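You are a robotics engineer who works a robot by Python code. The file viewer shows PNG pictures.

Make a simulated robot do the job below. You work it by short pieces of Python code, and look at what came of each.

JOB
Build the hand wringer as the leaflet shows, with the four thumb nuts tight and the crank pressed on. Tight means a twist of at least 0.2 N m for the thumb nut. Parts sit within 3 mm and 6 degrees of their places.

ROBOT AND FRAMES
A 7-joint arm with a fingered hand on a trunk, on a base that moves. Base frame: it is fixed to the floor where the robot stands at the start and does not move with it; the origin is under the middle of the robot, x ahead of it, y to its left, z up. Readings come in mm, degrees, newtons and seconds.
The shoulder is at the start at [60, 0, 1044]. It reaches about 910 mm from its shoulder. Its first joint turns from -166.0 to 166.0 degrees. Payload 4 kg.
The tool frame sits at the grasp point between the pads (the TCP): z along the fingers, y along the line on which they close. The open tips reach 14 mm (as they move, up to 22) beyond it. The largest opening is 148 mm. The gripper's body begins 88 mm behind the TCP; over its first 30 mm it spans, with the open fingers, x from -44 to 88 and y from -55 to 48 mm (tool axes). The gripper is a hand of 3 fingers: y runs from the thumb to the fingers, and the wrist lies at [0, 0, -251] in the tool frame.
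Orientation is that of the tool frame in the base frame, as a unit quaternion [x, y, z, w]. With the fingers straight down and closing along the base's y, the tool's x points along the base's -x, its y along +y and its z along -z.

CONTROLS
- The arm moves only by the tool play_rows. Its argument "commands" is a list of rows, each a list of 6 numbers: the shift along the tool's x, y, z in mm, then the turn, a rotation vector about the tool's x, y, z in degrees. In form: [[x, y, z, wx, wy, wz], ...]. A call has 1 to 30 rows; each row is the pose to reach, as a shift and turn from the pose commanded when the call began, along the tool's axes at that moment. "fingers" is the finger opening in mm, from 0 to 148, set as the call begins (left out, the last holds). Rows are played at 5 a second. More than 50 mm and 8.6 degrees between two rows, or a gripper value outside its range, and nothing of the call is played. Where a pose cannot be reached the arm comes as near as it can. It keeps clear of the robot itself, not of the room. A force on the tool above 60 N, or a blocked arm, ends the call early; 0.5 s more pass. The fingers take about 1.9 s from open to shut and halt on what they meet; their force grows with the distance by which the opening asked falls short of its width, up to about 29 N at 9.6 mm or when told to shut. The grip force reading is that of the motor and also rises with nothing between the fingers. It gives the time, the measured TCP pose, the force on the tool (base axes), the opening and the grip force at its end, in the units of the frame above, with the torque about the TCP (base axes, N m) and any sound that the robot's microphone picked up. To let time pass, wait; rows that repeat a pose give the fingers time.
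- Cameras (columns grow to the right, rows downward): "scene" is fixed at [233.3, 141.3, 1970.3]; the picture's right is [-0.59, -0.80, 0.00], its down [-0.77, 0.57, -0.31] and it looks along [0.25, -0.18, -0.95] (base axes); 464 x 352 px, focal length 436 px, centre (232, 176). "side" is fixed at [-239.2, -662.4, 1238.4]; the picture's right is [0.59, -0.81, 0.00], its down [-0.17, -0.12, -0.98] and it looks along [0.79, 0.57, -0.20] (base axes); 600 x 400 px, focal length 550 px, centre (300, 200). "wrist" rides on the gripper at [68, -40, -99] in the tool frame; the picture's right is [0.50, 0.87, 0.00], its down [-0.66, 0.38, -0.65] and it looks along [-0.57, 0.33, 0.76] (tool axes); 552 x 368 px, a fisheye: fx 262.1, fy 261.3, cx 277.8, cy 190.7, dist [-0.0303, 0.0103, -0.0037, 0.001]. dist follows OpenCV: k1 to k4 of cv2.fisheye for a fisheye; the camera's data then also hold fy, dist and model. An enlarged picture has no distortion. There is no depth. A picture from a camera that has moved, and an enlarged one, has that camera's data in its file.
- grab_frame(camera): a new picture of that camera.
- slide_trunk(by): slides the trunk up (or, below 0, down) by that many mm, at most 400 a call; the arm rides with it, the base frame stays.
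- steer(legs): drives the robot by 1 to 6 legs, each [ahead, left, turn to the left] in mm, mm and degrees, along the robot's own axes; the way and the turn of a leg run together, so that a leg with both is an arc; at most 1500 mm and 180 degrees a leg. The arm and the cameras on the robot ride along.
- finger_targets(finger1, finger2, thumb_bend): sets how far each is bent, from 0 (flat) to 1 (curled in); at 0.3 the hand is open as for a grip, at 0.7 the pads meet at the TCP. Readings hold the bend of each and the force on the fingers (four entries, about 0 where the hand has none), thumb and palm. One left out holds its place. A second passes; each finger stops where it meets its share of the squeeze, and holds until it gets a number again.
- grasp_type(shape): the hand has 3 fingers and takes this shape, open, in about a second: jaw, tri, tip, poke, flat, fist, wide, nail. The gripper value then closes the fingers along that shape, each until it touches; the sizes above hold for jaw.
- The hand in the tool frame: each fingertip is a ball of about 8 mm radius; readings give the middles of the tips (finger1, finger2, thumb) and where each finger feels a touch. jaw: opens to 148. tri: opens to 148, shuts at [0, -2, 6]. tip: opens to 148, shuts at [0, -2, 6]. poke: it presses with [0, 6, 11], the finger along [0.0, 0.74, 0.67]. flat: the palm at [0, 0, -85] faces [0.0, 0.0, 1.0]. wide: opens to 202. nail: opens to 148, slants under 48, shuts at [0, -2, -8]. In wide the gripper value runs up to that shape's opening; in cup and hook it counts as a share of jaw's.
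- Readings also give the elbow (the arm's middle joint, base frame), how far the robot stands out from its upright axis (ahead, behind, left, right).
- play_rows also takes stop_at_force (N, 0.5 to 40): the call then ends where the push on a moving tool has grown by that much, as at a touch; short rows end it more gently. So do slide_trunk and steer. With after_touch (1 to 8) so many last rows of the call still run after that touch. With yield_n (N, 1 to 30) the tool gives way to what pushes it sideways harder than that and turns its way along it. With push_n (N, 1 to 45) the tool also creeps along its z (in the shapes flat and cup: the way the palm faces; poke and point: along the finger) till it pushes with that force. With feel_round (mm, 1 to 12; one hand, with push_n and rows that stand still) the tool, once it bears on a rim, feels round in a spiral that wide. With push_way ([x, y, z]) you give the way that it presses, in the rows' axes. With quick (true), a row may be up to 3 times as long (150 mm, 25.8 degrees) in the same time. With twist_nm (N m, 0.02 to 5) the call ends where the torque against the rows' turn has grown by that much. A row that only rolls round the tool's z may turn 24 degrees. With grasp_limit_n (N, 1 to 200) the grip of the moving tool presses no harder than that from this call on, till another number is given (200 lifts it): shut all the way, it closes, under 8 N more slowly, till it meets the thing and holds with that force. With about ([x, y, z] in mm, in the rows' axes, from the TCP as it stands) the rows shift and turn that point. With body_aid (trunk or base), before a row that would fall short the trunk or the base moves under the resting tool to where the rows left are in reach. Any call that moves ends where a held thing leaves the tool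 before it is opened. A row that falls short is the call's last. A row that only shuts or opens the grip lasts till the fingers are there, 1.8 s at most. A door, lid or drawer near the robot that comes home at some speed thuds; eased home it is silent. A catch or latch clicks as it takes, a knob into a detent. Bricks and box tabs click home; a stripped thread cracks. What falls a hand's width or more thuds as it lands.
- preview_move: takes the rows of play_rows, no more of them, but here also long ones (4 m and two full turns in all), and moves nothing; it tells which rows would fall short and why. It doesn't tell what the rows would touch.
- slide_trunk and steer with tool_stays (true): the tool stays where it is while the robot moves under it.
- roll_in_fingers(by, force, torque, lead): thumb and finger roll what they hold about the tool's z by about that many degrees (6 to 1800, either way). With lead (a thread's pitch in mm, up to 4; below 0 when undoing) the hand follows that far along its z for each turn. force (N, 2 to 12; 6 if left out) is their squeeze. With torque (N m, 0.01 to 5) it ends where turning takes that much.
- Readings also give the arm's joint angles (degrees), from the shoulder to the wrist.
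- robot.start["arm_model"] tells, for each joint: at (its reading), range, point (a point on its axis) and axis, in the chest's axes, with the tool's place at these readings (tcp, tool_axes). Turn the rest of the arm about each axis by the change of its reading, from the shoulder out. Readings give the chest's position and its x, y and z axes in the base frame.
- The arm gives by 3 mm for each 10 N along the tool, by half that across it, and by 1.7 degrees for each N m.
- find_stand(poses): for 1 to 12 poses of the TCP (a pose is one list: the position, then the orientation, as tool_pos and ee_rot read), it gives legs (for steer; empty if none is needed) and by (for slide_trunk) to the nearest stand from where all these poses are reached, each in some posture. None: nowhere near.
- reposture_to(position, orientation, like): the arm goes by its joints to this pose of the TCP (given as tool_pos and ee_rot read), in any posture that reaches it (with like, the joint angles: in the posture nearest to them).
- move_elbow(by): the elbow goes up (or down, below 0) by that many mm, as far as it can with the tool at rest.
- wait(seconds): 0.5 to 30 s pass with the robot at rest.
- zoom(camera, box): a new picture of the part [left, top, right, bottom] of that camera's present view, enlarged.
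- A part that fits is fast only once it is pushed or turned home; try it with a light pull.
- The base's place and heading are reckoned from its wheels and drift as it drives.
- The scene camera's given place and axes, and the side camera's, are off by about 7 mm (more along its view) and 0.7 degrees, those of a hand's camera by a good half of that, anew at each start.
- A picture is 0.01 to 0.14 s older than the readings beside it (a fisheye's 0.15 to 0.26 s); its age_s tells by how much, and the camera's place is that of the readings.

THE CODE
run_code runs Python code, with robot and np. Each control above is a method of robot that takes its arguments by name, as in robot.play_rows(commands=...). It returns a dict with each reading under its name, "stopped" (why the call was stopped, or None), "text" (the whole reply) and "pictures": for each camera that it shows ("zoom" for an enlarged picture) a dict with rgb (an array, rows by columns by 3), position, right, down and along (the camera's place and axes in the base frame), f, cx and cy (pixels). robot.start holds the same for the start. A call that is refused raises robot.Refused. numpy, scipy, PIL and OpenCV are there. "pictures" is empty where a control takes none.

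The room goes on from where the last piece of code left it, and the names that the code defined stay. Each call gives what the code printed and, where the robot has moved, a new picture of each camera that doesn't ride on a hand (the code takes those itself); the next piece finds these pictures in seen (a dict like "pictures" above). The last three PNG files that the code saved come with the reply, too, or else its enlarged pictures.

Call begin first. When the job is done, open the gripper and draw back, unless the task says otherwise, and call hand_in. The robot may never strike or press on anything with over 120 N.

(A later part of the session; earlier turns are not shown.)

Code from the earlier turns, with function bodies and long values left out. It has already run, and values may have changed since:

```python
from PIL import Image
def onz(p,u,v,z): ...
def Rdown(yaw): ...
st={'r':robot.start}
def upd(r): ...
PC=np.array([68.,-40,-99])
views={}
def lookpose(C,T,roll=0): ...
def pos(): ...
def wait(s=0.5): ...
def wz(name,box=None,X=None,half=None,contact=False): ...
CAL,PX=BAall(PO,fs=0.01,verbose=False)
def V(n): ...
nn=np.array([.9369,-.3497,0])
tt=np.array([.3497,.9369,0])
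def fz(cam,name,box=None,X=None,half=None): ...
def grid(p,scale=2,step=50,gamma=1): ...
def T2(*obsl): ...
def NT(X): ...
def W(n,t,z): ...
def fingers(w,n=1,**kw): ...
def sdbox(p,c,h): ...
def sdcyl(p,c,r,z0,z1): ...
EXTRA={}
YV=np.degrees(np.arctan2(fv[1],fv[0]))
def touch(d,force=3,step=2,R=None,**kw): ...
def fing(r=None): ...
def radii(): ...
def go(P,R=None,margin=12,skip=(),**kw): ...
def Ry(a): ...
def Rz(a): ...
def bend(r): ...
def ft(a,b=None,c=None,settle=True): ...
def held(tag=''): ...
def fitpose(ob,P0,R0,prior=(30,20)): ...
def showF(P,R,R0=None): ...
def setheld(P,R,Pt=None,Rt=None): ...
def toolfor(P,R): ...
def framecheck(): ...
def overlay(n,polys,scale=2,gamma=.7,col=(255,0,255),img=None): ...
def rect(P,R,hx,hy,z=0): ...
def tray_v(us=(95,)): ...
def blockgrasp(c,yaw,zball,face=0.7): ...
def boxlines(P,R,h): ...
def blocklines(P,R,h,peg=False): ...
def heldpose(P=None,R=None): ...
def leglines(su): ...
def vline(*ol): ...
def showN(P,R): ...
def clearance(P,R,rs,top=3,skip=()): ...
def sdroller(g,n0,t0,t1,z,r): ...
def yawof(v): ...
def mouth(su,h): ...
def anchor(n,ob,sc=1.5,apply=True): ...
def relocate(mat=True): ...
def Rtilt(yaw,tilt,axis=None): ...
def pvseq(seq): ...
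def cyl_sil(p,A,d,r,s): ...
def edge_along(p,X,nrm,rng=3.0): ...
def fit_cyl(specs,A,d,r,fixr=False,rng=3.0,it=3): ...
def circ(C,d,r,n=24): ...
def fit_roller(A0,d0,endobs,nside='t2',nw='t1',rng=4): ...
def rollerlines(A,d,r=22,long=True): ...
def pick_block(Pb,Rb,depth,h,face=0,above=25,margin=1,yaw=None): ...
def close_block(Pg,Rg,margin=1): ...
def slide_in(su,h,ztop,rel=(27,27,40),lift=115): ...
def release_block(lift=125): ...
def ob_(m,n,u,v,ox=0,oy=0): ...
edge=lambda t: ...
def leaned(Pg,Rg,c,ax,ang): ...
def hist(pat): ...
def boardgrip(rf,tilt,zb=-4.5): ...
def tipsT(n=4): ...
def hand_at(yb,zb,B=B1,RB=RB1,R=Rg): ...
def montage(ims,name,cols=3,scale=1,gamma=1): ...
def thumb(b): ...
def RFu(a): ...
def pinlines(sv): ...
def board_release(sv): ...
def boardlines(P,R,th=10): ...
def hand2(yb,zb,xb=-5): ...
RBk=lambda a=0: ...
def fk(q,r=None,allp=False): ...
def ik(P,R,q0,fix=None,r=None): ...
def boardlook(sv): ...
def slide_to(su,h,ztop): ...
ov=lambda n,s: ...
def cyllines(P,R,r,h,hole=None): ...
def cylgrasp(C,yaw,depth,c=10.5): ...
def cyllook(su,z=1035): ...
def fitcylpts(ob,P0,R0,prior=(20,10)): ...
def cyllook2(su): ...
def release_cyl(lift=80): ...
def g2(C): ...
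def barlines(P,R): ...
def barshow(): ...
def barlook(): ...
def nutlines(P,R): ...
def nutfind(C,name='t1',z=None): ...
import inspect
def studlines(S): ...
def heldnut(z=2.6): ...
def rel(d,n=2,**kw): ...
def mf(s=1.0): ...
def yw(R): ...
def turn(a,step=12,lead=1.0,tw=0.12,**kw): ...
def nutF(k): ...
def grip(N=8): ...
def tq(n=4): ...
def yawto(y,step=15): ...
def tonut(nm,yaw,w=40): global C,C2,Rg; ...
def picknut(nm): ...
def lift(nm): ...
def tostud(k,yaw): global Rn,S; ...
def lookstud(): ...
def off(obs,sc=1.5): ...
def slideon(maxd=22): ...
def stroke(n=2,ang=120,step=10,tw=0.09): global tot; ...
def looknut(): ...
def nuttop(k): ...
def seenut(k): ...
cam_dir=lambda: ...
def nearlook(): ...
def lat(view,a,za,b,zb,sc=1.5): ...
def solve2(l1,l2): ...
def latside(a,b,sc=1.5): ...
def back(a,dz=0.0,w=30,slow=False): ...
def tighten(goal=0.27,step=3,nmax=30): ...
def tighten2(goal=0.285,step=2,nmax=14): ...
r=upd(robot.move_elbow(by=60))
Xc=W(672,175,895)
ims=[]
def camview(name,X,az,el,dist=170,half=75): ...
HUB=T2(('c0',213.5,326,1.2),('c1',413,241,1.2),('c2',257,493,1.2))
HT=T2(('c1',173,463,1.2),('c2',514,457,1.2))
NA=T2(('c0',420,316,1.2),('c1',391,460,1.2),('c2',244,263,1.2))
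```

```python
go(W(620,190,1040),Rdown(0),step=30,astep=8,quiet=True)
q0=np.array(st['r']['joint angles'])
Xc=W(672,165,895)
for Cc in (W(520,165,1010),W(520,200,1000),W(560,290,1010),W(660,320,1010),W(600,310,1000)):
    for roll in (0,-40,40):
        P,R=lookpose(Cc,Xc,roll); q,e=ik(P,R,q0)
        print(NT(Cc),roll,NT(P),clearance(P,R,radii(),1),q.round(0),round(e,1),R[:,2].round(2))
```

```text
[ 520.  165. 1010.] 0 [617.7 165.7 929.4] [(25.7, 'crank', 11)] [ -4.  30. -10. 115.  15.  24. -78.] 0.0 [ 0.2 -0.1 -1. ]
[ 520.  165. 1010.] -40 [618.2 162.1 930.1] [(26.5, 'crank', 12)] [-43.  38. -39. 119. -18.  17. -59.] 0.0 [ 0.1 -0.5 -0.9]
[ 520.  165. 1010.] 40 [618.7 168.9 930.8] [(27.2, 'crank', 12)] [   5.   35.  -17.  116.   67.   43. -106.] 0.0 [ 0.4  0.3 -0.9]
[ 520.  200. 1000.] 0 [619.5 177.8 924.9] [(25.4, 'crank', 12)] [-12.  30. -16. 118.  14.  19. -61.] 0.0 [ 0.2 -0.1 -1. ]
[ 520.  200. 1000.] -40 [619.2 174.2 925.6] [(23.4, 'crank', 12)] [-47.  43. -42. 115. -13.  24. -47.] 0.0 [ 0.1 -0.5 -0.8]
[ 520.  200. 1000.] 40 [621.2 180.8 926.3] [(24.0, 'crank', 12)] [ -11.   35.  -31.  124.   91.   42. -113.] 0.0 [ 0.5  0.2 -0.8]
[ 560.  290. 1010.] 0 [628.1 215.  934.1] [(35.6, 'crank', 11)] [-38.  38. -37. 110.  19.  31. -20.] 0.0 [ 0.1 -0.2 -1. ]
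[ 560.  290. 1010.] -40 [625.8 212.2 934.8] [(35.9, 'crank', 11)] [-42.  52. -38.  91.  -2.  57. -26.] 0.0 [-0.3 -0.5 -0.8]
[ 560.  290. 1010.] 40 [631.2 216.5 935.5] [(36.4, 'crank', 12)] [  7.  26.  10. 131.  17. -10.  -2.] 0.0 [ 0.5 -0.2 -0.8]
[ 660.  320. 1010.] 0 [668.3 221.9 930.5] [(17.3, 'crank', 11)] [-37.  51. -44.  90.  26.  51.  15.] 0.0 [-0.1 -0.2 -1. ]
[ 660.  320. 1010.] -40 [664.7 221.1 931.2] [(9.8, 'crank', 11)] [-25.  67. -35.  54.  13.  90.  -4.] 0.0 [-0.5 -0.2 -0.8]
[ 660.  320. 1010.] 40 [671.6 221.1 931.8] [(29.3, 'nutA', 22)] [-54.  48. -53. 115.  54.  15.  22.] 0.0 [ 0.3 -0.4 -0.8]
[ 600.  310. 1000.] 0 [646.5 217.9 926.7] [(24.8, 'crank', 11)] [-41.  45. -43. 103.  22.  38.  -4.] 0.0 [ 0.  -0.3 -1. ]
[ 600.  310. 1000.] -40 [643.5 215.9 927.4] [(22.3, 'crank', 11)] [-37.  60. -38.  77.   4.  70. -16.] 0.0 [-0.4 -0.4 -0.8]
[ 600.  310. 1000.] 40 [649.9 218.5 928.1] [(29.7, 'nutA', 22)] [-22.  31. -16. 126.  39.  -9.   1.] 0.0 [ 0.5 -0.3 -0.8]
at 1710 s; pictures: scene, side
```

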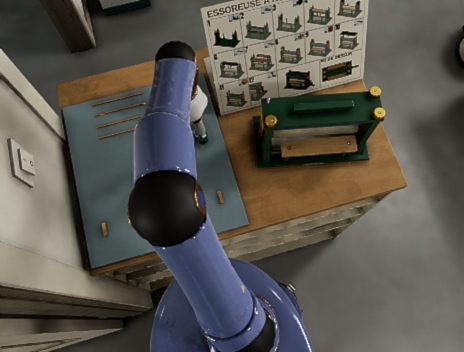

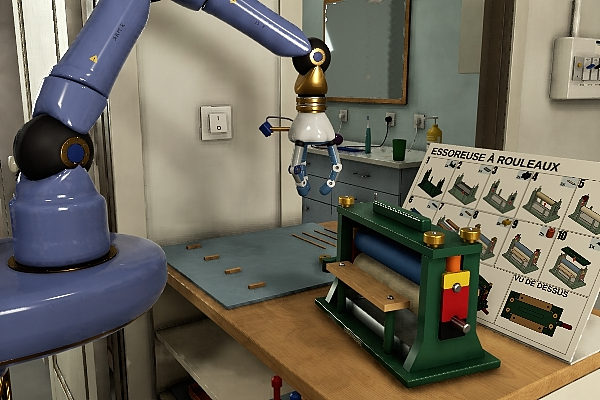

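```python
def downlook(Cc,X,offaz):
    d=np.array(X)-Cc; az=np.degrees(np.arctan2(d[1],d[0]))+offaz; R=Rdown(az+60); return Cc-R@PC,R
ims=[]
for i,(Cc,oa) in enumerate([(W(660,330,1005),45),(W(520,170,1005),45)]):
    P,R=downlook(Cc,Xc,oa); print(NT(P),yw(R)+90,clearance(P,R,radii(),2))
    go(np.r_[P[:2],1000],R,step=30,astep=8,quiet=True); go(P,step=20,hold=2,quiet=True); wait(); wz('o%d'%i,X=Xc+[0,0,5],half=62); ims.append(grid(V('o%d'%i),1.6,gamma=.6))
    go(np.r_[P[:2],1000],step=30,quiet=True)
montage(ims,'a.png',cols=2)
fz('side','lf',box=[490,262,600,372]); fz('scene','lf2',box=[215,60,375,120])
Image.fromarray(grid(V('lf2'),2)).save('b.png')
print([k for k in views if 'lea' in k or k.startswith('L')],list(views))
```

```text
[720.2 278.9 906. ] -1.3085579153366353 [(24.0, 'mat', 2), (51.9, 'nutA', 22)]
[577.2 224.4 906. ] 82.64774955985891 [(24.0, 'mat', 2), (46.9, 'crank', 21)]
[] ['c0', 'c1', 'c2', 'c3', 'c4', 'c5', 'c7', 'c9', 't0', 't1', 't2', 't3', 't4', 't5', 't6', 't7', 'm0', 'm1', 'm2', 'm3', 'm4', 'm5', 'm6', 'sL', 'sM', 'dL', 'dM', 'tmp', 'tmp2', 'n0', 'n1', 'n2', 'n3', 'n4', 'n5', 'dRtop', 'dLtop', 'sRtop', 'sLtop', 'dRlow', 'dLlow', 'sRlow', 'sLlow', 'sT1', 'sT2', 'sR1', 'sR2', 'dT1', 'sB1', 'sB2', 'tmp3', 'tmp4', 'k0', 'k1', 'k2', 'w1', 'w2', 'w3', 'd1', 'r0', 'r1', 'sN', 'dN', 'sFar', 's1', 'b1a', 'b1b', 's2', 's3', 'g0', 'g1', 'sp', 'dpL', 'dpR', 'o0', 'o1', 'lf', 'lf2']
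at 1720 s; pictures: scene, side, a.png, b.png
```

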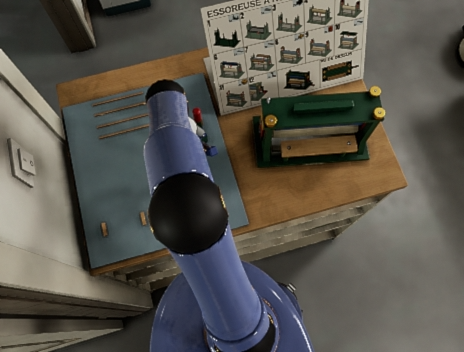

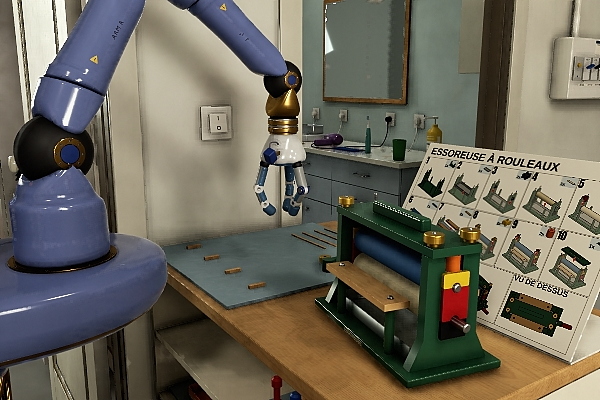

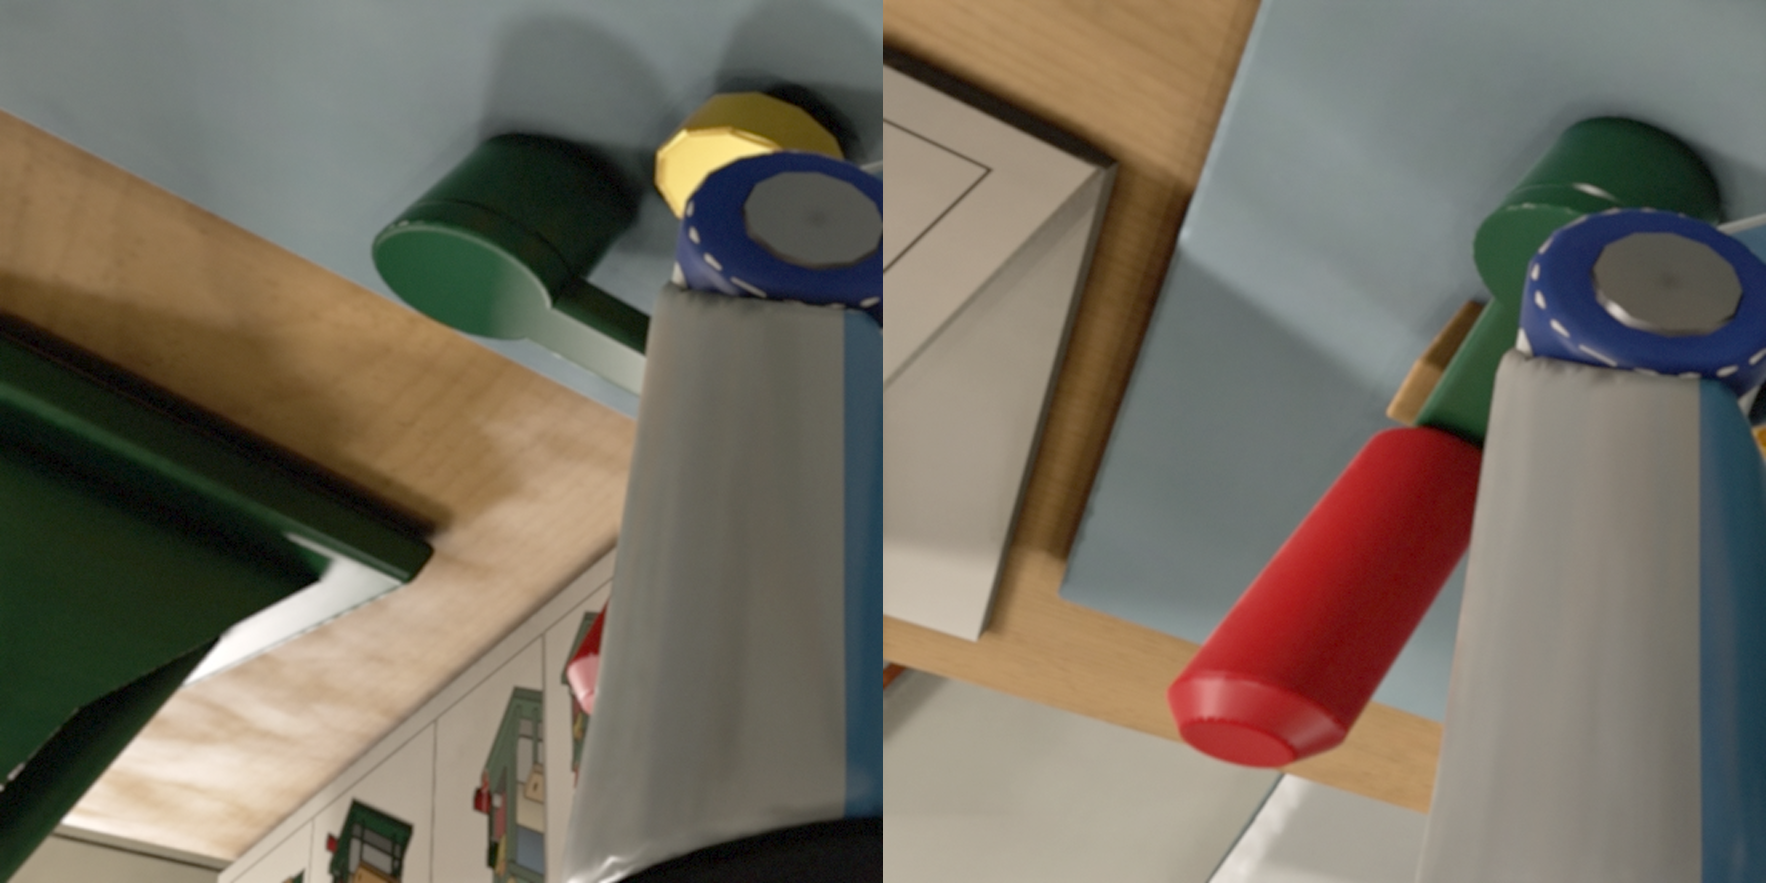

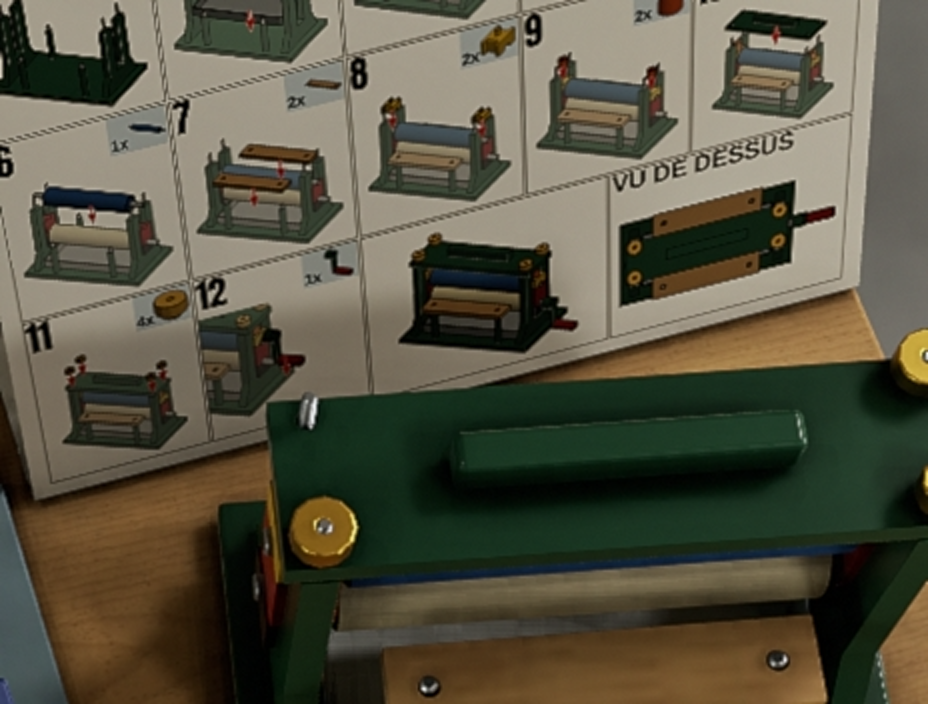

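```python
EXTRA['crank']=lambda f,g: np.minimum(np.minimum(np.minimum(sdcyl(g,[645.5,162.4],13,869,892),sdbox(g,[672,162.4,889],[30,7,3])),sdcyl(g,[699,162.4],10.5,886,944)),sdbox(g,[695,162.4,879],[10,14,11]))
Cn=W(666.8,203.5,883.5); cc=Cn-[0,0,4.5]; res=[]
for lean in (0,6,9,12,15):
    best=[]
    for la in range(60,151,15):
        ax=np.cross([0,0,1],np.cos(np.radians(la))*nn+np.sin(np.radians(la))*tt)
        for yaw in range(-10,50,3):
            P,R=leaned(Cn+[0,0,2.2],Rdown(yaw),cc,ax,lean)
            c1=clearance(P,R,[24]*3,1,skip=('nutA','mat'))[0]; c2=clearance(P,R,[19]*3,1,skip=('nutA','mat'))[0]; cm=clearance(P,R,[24]*3,5,skip=('nutA',)); cm=[c for c in cm if c[1]=='mat'][0][0]
            best.append((min(c1[0],c2[0]),lean,la,yaw,c1,c2,cm))
    best.sort(reverse=True); print(best[0]); print(best[1])
```

```text
(0.5, 0, 150, 14, (0.5, 'crank', 22), (1.5, 'crank', 22), 3.7)
(0.5, 0, 135, 14, (0.5, 'crank', 22), (1.5, 'crank', 22), 3.7)
(3.6, 6, 90, 11, (3.6, 'crank', 12), (3.9, 'crank', 10), 1.2)
(3.1, 6, 105, 11, (3.1, 'crank', 11), (3.2, 'crank', 10), 1.3)
(4.8, 9, 105, 11, (4.8, 'crank', 22), (5.5, 'crank', 10), 0.0)
(4.5, 9, 90, 11, (4.5, 'crank', 12), (6.1, 'crank', 22), -0.1)
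(5.6, 12, 105, 11, (5.6, 'crank', 22), (6.7, 'crank', 22), -1.2)
(5.5, 12, 90, 11, (5.5, 'crank', 12), (7.0, 'crank', 22), -1.3)
(6.4, 15, 90, 11, (6.4, 'crank', 12), (8.0, 'crank', 22), -2.5)
(6.3, 15, 105, 11, (6.3, 'crank', 22), (7.5, 'crank', 22), -2.4)
at 1720 s; pictures: none, as the robot has not moved
```

```python
fingers(33,n=2)
ax=np.cross([0,0,1],tt)
Pg,Rg=leaned(Cn+[0,0,3.2],Rdown(11),cc,ax,7)
go(Pg+[0,0,100]+tt*20,Rg,step=25,astep=8,quiet=True); go(Pg+[0,0,26]+tt*3,Rg,step=8,hold=3,margin=3); wait()
wz('t1',X=Cn,half=70); uv,ar=nutfind(Cn,'t1'); C2=onz(V('t1'),*uv,883.5); print(NT(C2),ar)
def cranklines():
    z=np.array([0,0,1.]); return [circ(W(645.5,162.4,892),z,13),circ(W(699,162.4,892),z,10.5),circ(W(699,162.4,940),z,10.5),[W(n_,t_,892) for n_,t_ in((655,155.4),(700,155.4),(700,169.4),(655,169.4))]]
Image.fromarray(overlay('t1',nutlines(C2,np.eye(3))+cranklines(),scale=1.5)).save('a.png')
fz('scene','s1',X=Cn,half=30); Image.fromarray(overlay('s1',[],scale=1.5)).save('b.png')
```

```text
t 1725.9 pos [697.1 -39.4 911.3] F [-0.9 -0.4 -0.2] T [-0.01, 0.0, -0.04] w 33.3 gf 0.0 elb_nt 404 296 stop None 
[666.9 203.1 883.5] 30.67821065904719
at 1726 s; pictures: scene, side, a.png, b.png
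```

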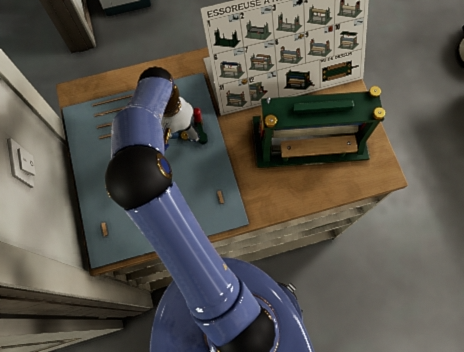

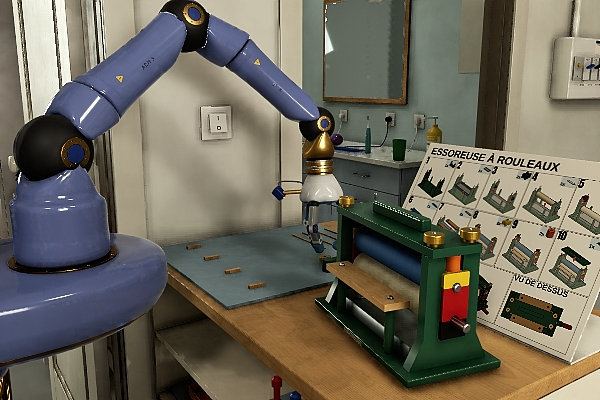

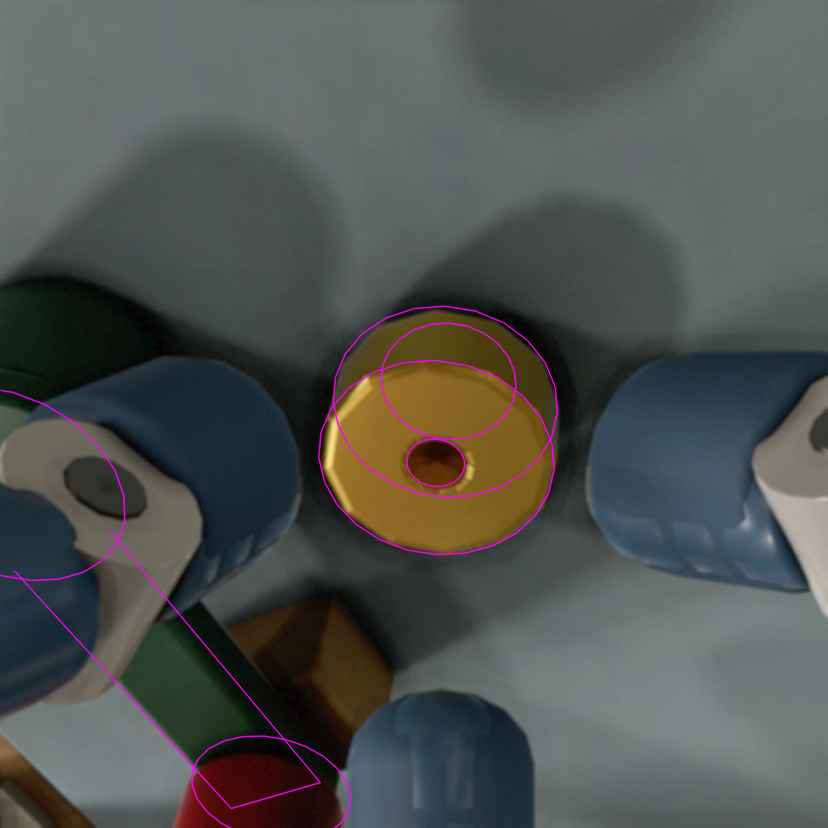

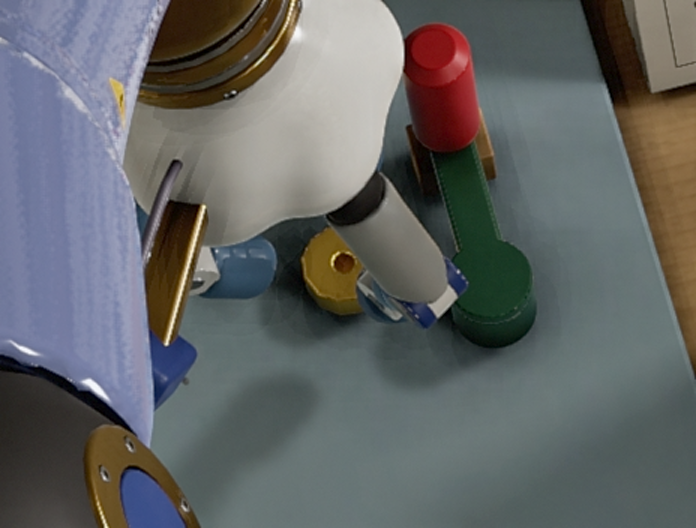

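```python
Pg=Pg+(C2-Cn)*.7
r=go(Pg+[0,0,10]+tt*1,Rg,step=2,margin=1,stop_at_force=1.8,free=False,skip=('nutA',)); fing()
if not r['stopped']: r=go(Pg,Rg,step=1.5,margin=-1,stop_at_force=1.8,free=False,hold=2,skip=('nutA',)); fing()
wz('t1',X=Cn,half=80); Image.fromarray(overlay('t1',nutlines(C2,np.eye(3))+cranklines(),scale=1.5)).save('a.png')
fz('scene','s2',X=Cn,half=30); fz('side','d1',X=Cn+[0,0,20],half=34); montage([grid(V('s2'),1.3,gamma=.7),grid(V('d1'),1.3,gamma=.7)],'b.png',cols=2)
```

```text
t 1728.5 pos [695.3 -40.5 894.8] F [ 0.  -0.7  0.5] T [0.03, -0.01, -0.01] w 33.3 gf 0.1 elb_nt 411 295 stop None 
   w 33.3 gf 0.1 ff [0.0, 0.0, 0.0, 0.0, 0.1, 0.0] tips [[20.6, 11.6, 5.6], [-21.1, 11.8, 5.8], [-0.6, -23.6, 6.2]] touch None F [0.0, -0.7, 0.5]
 t 1730.5 pos [695.  -42.1 887.5] F [-0.4 -0.3 -0.3] T [0.01, -0.02, 0.03] w 33.3 gf 0.0 elb_nt 416 293 stop None 
   w 33.3 gf 0.0 ff [0.0, 0.0, 0.1, 0.0, 0.0, 0.0] tips [[20.6, 11.6, 5.6], [-21.1, 11.8, 5.8], [-0.6, -23.6, 6.2]] touch None F [-0.46, -0.17, 0.42]
at 1731 s; pictures: scene, side, a.png, b.png
```

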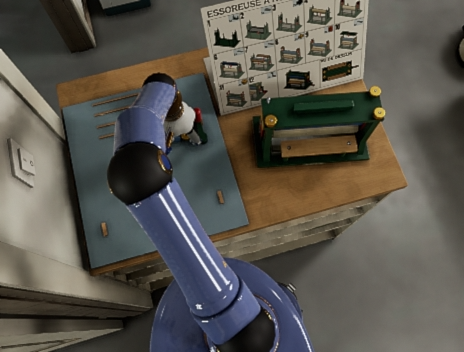

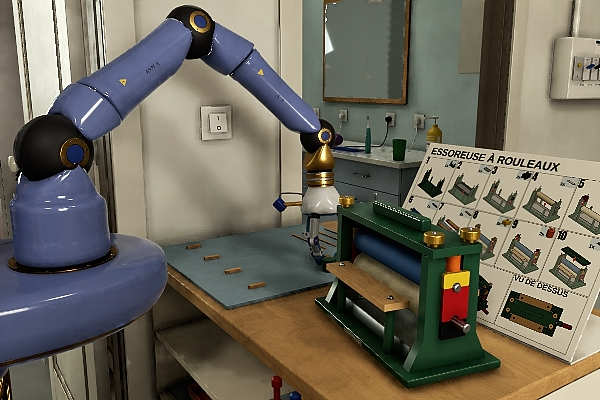

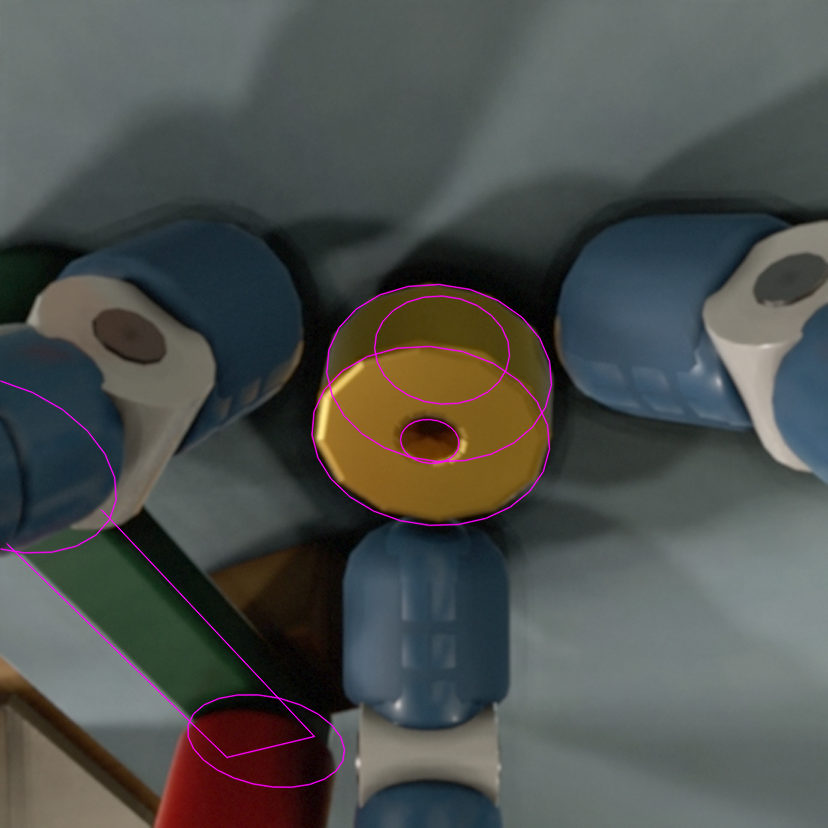

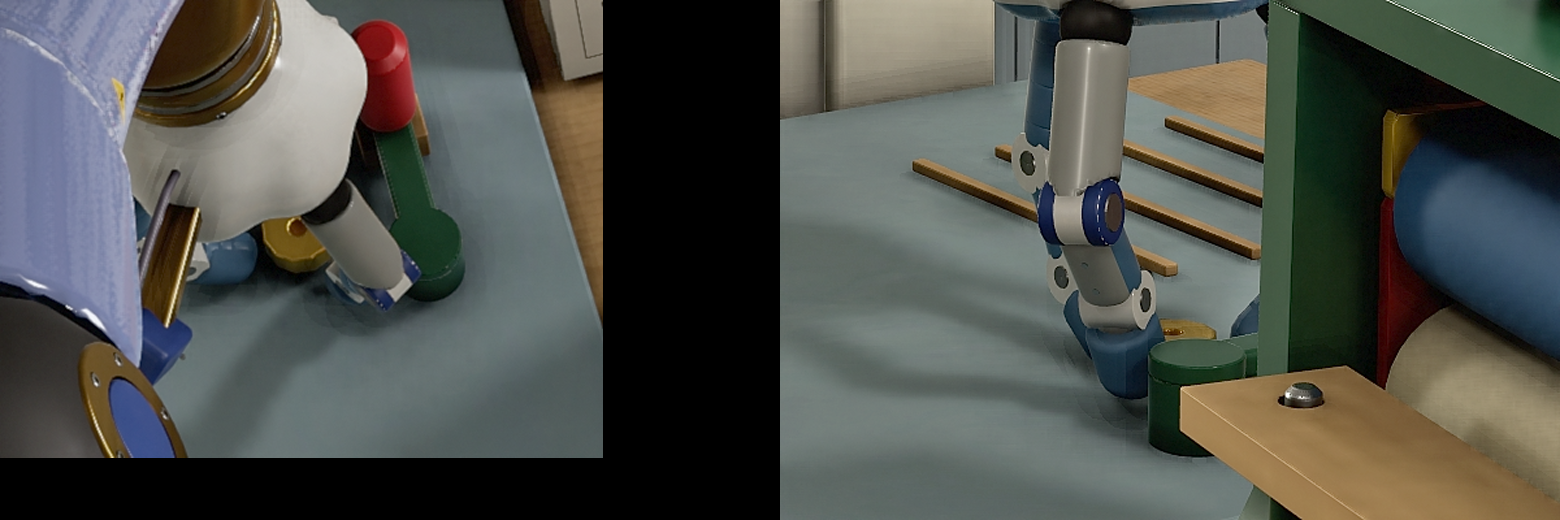

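```python
r=fingers(28,n=2); r=fingers(0,n=6,grasp_limit_n=6); fing()
assert min(np.array(st['r']['finger forces'])[[0,1,4]])>2
EXTRA.pop('nutA')
r=touch([0,0,4]+tt*2,force=2.5,step=1.5); r=touch(tt*33-nn*15,force=2.5,step=3); fing()
wz('t1',X=pos(),half=70); Image.fromarray(overlay('t1',nutlines(C2+tt*35-nn*15+[0,0,4],np.eye(3))+cranklines(),scale=1.5)).save('a.png')
fz('side','d1',X=pos(),half=24); Image.fromarray(overlay('d1',nutlines(C2+tt*35-nn*15+[0,0,4],np.eye(3)),scale=1.5)).save('b.png')
```

```text
w 27.2 gf 6.0 ff [4.2, 3.7, 0.0, 0.0, 3.5, 0.0] tips [[15.8, 8.7, 4.6], [-16.2, 9.5, 4.8], [0.5, -19.8, 4.6]] touch [[11.3, 6.3, 5.2], [-10.2, 5.8, 4.9], [-1.2, -14.3, 3.3]] F [0.09, -0.15, 0.34]
 t 1734.2 pos [696.4 -40.6 890.1] F [-0.4 -0.6 -1.3] T [0.02, 0.02, -0.01] w 27.2 gf 6.2 elb_nt 414 292 stop None 
 t 1737.3 pos [692.9  -4.6 889.9] F [ 0.  -1.  -0.3] T [0.01, 0.02, -0.03] w 27.5 gf 6.5 elb_nt 401 312 stop None 
   w 27.5 gf 6.5 ff [3.6, 3.6, 0.0, 0.1, 3.2, 0.1] tips [[15.8, 8.7, 4.6], [-14.7, 8.8, 4.6], [0.5, -19.8, 4.6]] touch [[11.2, 5.1, 5.4], [-10.1, 5.9, 3.8], [-0.4, -14.5, 3.5]] F [0.0, -1.0, -0.3]
at 1737 s; pictures: scene, side, a.png, b.png
```

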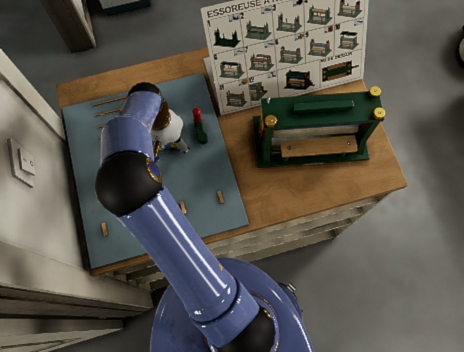

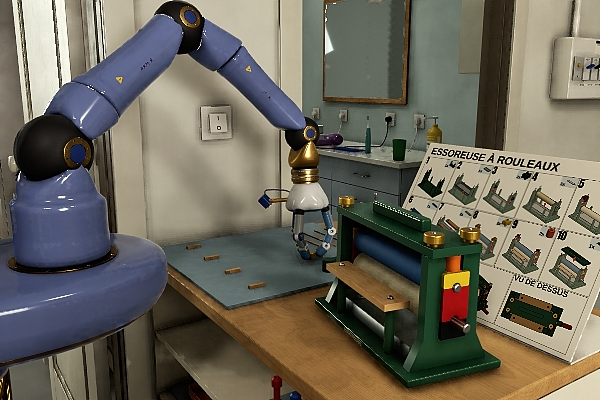

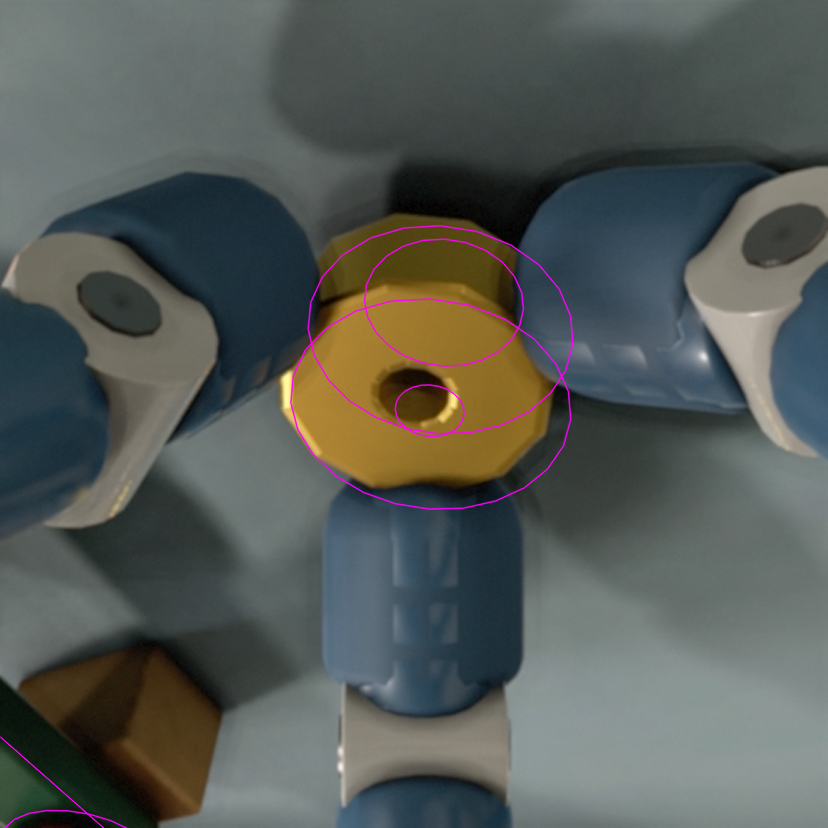

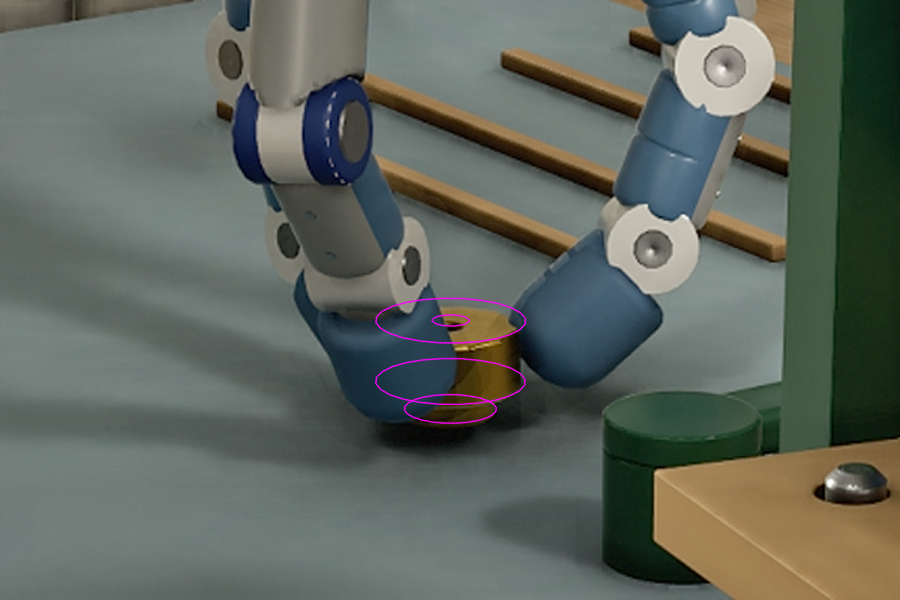

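```python
r=touch([0,0,-6],force=1.8,step=.6); fingers(38,n=5); fing(); assert max(st['r']['finger forces'])<1
PX['nutA']=np.r_[(C2+tt*34-nn*16)[:2],883.5]
go(pos()+[0,0,28],step=5,margin=0,quiet=True)
C=PX['nutA'].copy(); Rg=Rdown(8)
go(C+[0,0,34],Rg,step=8,astep=3,quiet=True,margin=8); go(C+[0,0,30],Rg,step=8,hold=3,margin=8); wait()
wz('t1',X=C,half=60); uv,ar=nutfind(C,'t1'); C2=onz(V('t1'),*uv,883.5); print('C',C,'C2',C2,'area',round(ar,1),st['r']['joint angles'])
Image.fromarray(overlay('t1',nutlines(C2,np.eye(3)),scale=1.5)).save('a.png')
```

```text
t 1739.6 pos [694.5  -3.9 887. ] F [-0.4 -0.2  0.9] T [0.02, -0.01, 0.0] w 27.0 gf 5.9 elb_nt 405 313 stop stopped in row 9: the force on the tool changed by as much as was asked; the commanded pose now lies on the row's line, as far along as the tool got {'stopped in row 9': "the force on the tool changed by as much as was asked; the commanded pose now lies on the row's line, as far along as the tool got"}
   w 37.1 gf 0.0 ff [0.0, 0.0, 0.1, 0.0, 0.0, 0.0] tips [[22.9, 12.8, 5.6], [-22.7, 13.1, 6.2], [0.1, -25.3, 5.8]] touch None F [-0.16, -0.05, 0.19]
 t 1745.0 pos [692.3  -5.7 914.2] F [0.5 0.7 0.2] T [0.0, 0.0, 0.02] w 37.7 gf 0.0 elb_nt 395 285 stop None 
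C [692.7  -5.5 883.5] C2 [692.5  -5.8 883.5] area 32.4 [-21.2, 43.3, -23.4, 95.0, 22.1, 46.4, -40.5]
at 1746 s; pictures: scene, side, a.png
```

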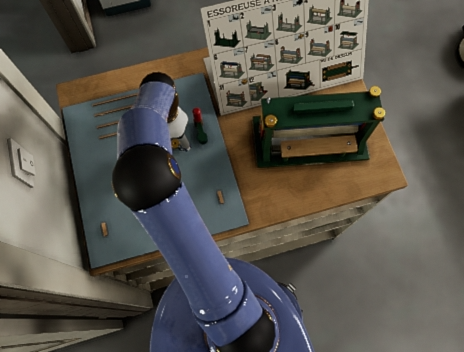

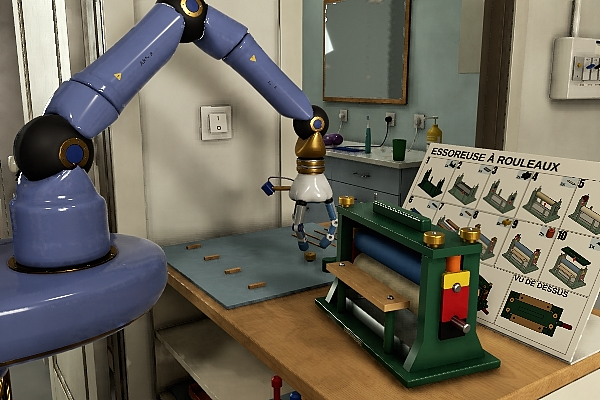

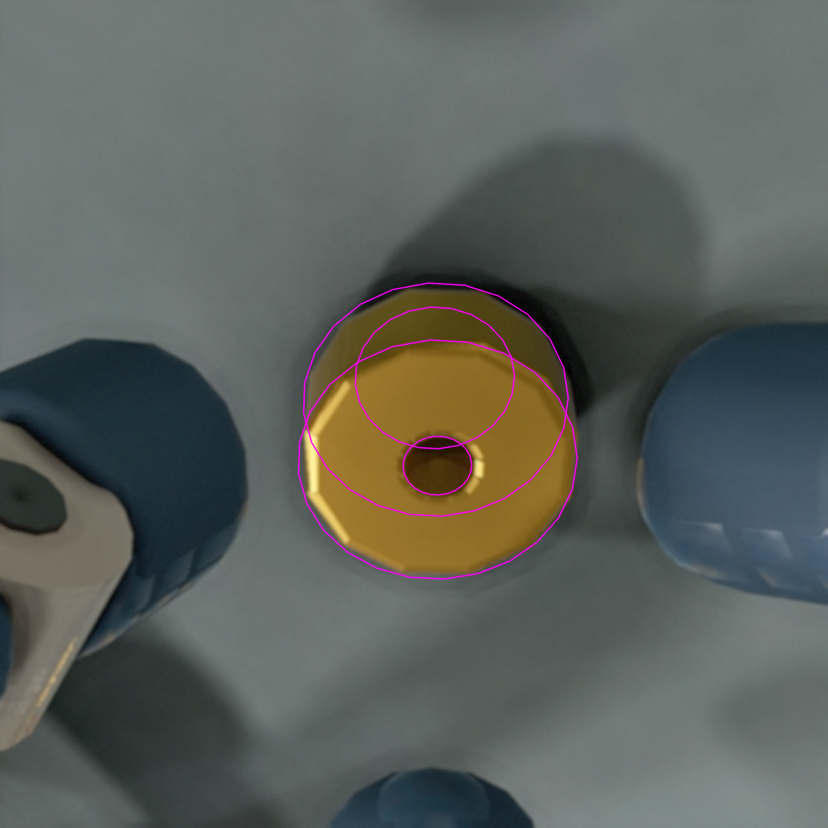

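```python
C2=C2+[0,0,1.0]; picknut('nutA'); assert min(np.array(st['r']['finger forces'])[[0,1,4]])>3
lift('nutA'); tostud('LB',YV+30)
```

```text
t 1748.1 pos [694.3  -6.  885.5] F [0.4 0.2 0.4] T [-0.01, 0.02, 0.0] w 37.7 gf 0.1 elb_nt 410 285 stop None 
   w 22.9 gf 8.0 ff [6.2, 6.2, 0.0, 0.1, 6.6, 0.0] tips [[15.4, 8.5, 5.0], [-16.7, 8.8, 4.9], [0.3, -17.1, 5.3]] touch [[11.7, 6.0, 5.4], [-11.4, 7.0, 5.0], [0.1, -12.1, 4.9]] F [0.02, 0.06, 0.14]
   w 22.9 gf 7.6 ff [6.2, 6.2, 0.0, 0.0, 6.5, 0.0] tips [[15.4, 8.5, 5.0], [-16.7, 8.8, 4.9], [0.3, -17.1, 5.3]] touch [[11.2, 6.5, 5.0], [-11.5, 6.9, 5.3], [-0.3, -12.7, 4.9]] F [-0.4, -0.1, -0.5]
 t 1758.1 pos [ 586.3 -218.6 1101.1] F [ 1.1 -0.6 -0.6] T [-0.03, 0.01, 0.03] w 22.9 gf 7.9 elb_nt 356 181 stop None 
   w 22.9 gf 7.8 ff [6.2, 6.0, 0.0, 0.1, 6.8, 0.0] tips [[15.4, 8.5, 5.0], [-16.7, 8.8, 4.9], [-0.1, -16.8, 5.1]] touch [[11.2, 5.4, 5.4], [-10.5, 7.2, 5.1], [-0.2, -12.5, 4.5]] F [-0.11, 0.01, -0.35]
[0.8, 31.9, -33.2, 79.8, 17.6, 73.3, -53.4]
at 1759 s; pictures: scene, side, a.png, b.png
```

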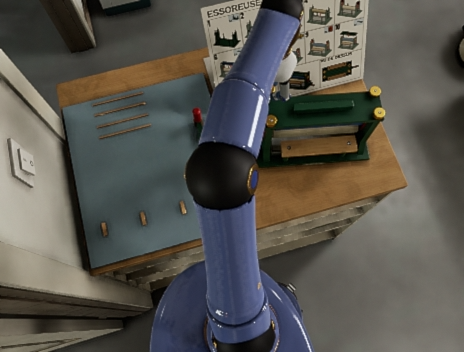

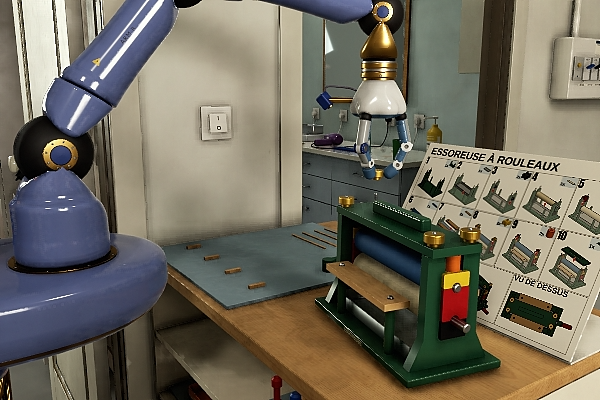

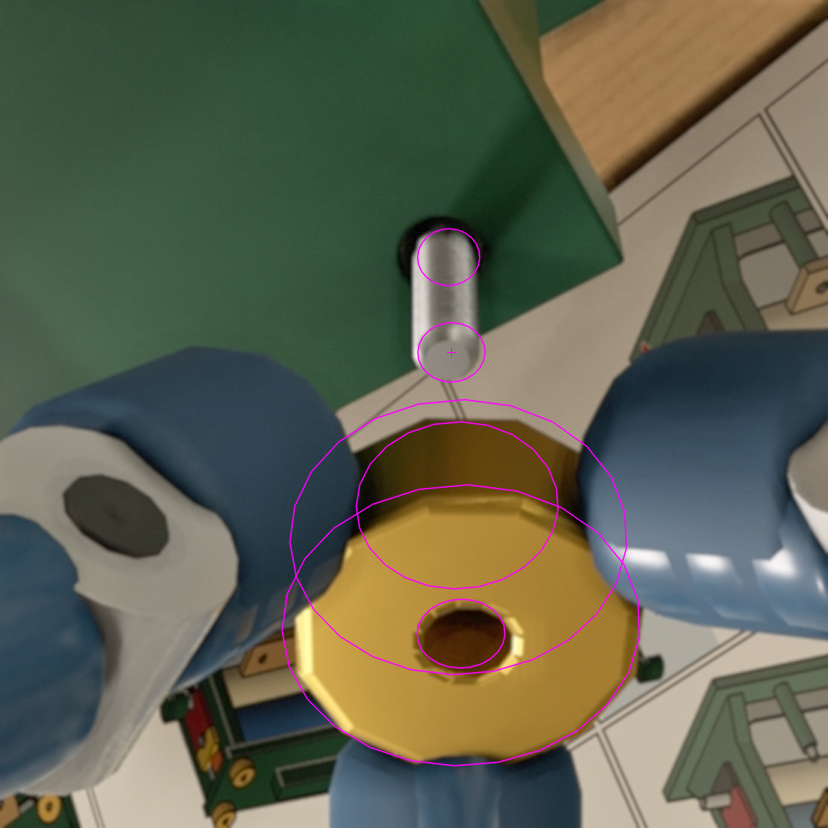

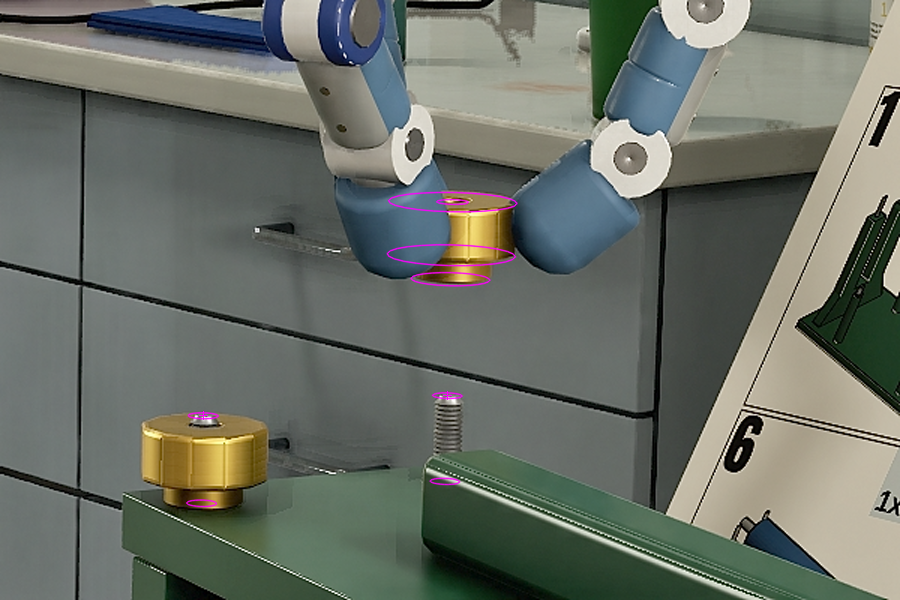

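```python
l1=lat('t1',(446,359),1058.3,(467,642),1098.7); l2=latside((449.5,398),(452.5,279))
d=solve2(l1,l2); r=touch(d*.8+[0,0,-21.5],force=2.5,step=2); nearlook()
```

```text
t1 dir [-0.9 -0.5  0. ] offset -1.03
side dir [ 0.5 -0.9  0. ] offset -0.08 dz 24.9
shift [-0.9 -0.6]
 t 1761.2 pos [ 585.8 -218.6 1079.8] F [-0.3 -0.7 -0.7] T [0.0, -0.01, 0.02] w 22.9 gf 7.8 elb_nt 366 183 stop None
at 1762 s; pictures: scene, side, b.png, a.png
```

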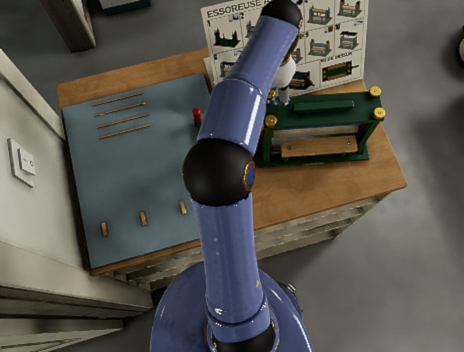

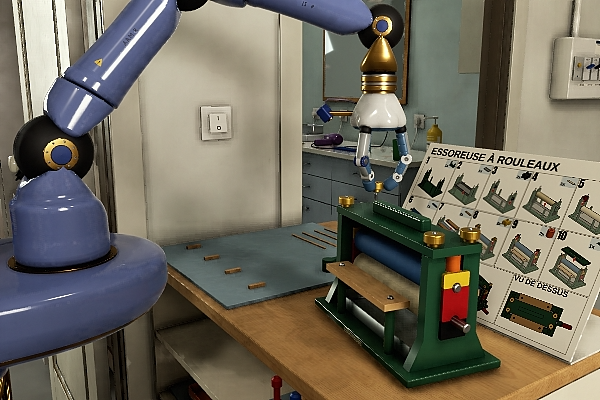

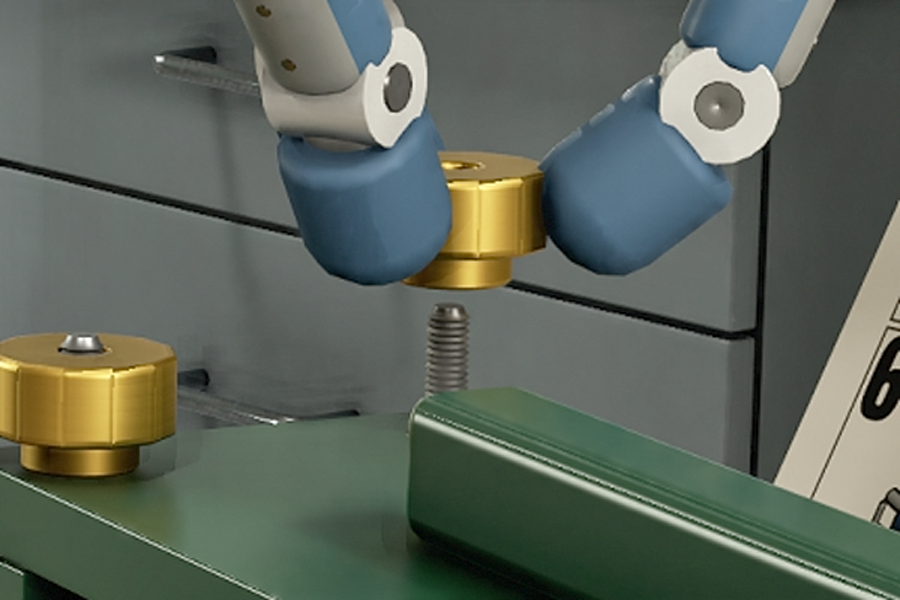

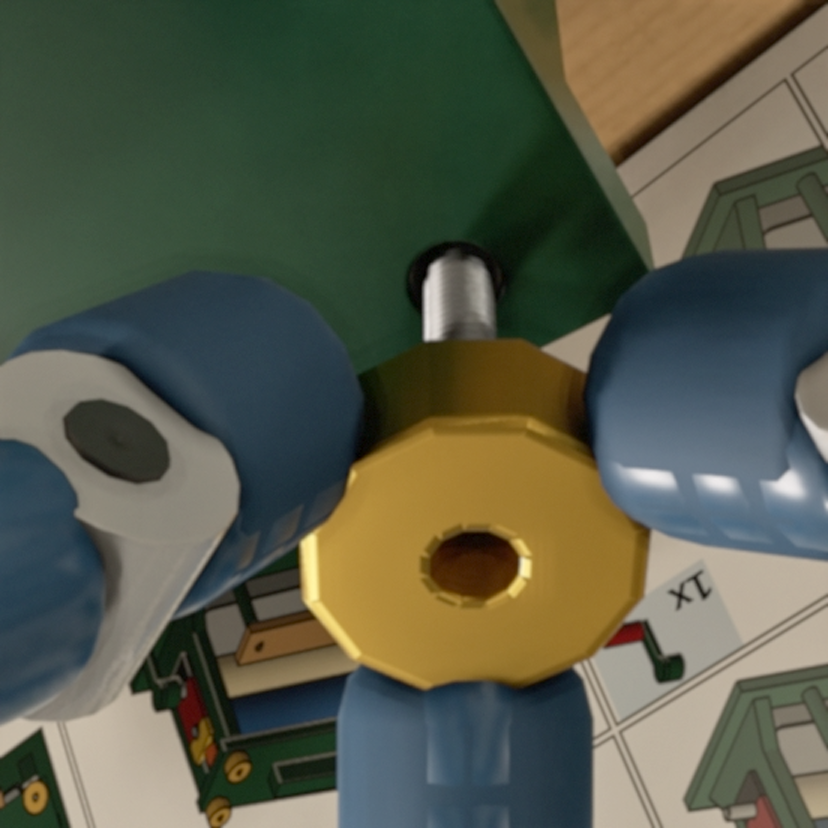

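```python
l1=lat('t1',(459.5,330),1050,(475,566),1077.5); l2=latside((448.5,306),(454,280))
d=solve2(l1,l2); rel(d*.8,3)
r=touch([0,0,-9],force=2.5,step=0.6); print(mf())
if not r['stopped']: slideon()
else: nearlook()
```

```text
t1 dir [-0.9 -0.5  0. ] offset -0.55
side dir [ 0.5 -0.9  0. ] offset 0.65 dz 3.7
shift [-0.8  0.3]
 t 1765.9 pos [ 585.4 -218.5 1071.3] F [ 0.9  0.9 -0.7] T [-0.02, -0.03, -0.01] w 19.8 gf 8.1 elb_nt 364 182 stop None 
[ 0.2 -0.  -0.6]
 t 1770.3 pos [ 585.5 -218.4 1062.3] F [-0.5  0.1 -1.5] T [-0.01, 0.01, 0.03] w 19.7 gf 7.8 elb_nt 364 180 stop stopped in row 15: the force on the tool changed by as much as was asked; the commanded pose now lies on the row's line, as far along as the tool got {'stopped in row 15': "the force on the tool changed by as much as was asked; the commanded pose now lies on the row's line, as far along as the tool got"}
   F [ 0.5 -0.  -1.3]
   w 19.6 gf 8.3 ff [5.2, 4.8, 0.0, 0.0, 5.6, 0.0] tips [[12.7, 7.2, 4.8], [-12.4, 8.3, 5.0], [-0.3, -14.1, 3.5]] touch [[11.4, 6.2, 4.9], [-10.8, 7.5, 5.1], [-0.3, -12.0, 4.3]] F [0.5, -0.02, -1.33]
at 1771 s; pictures: scene, side, b.png, a.png
```

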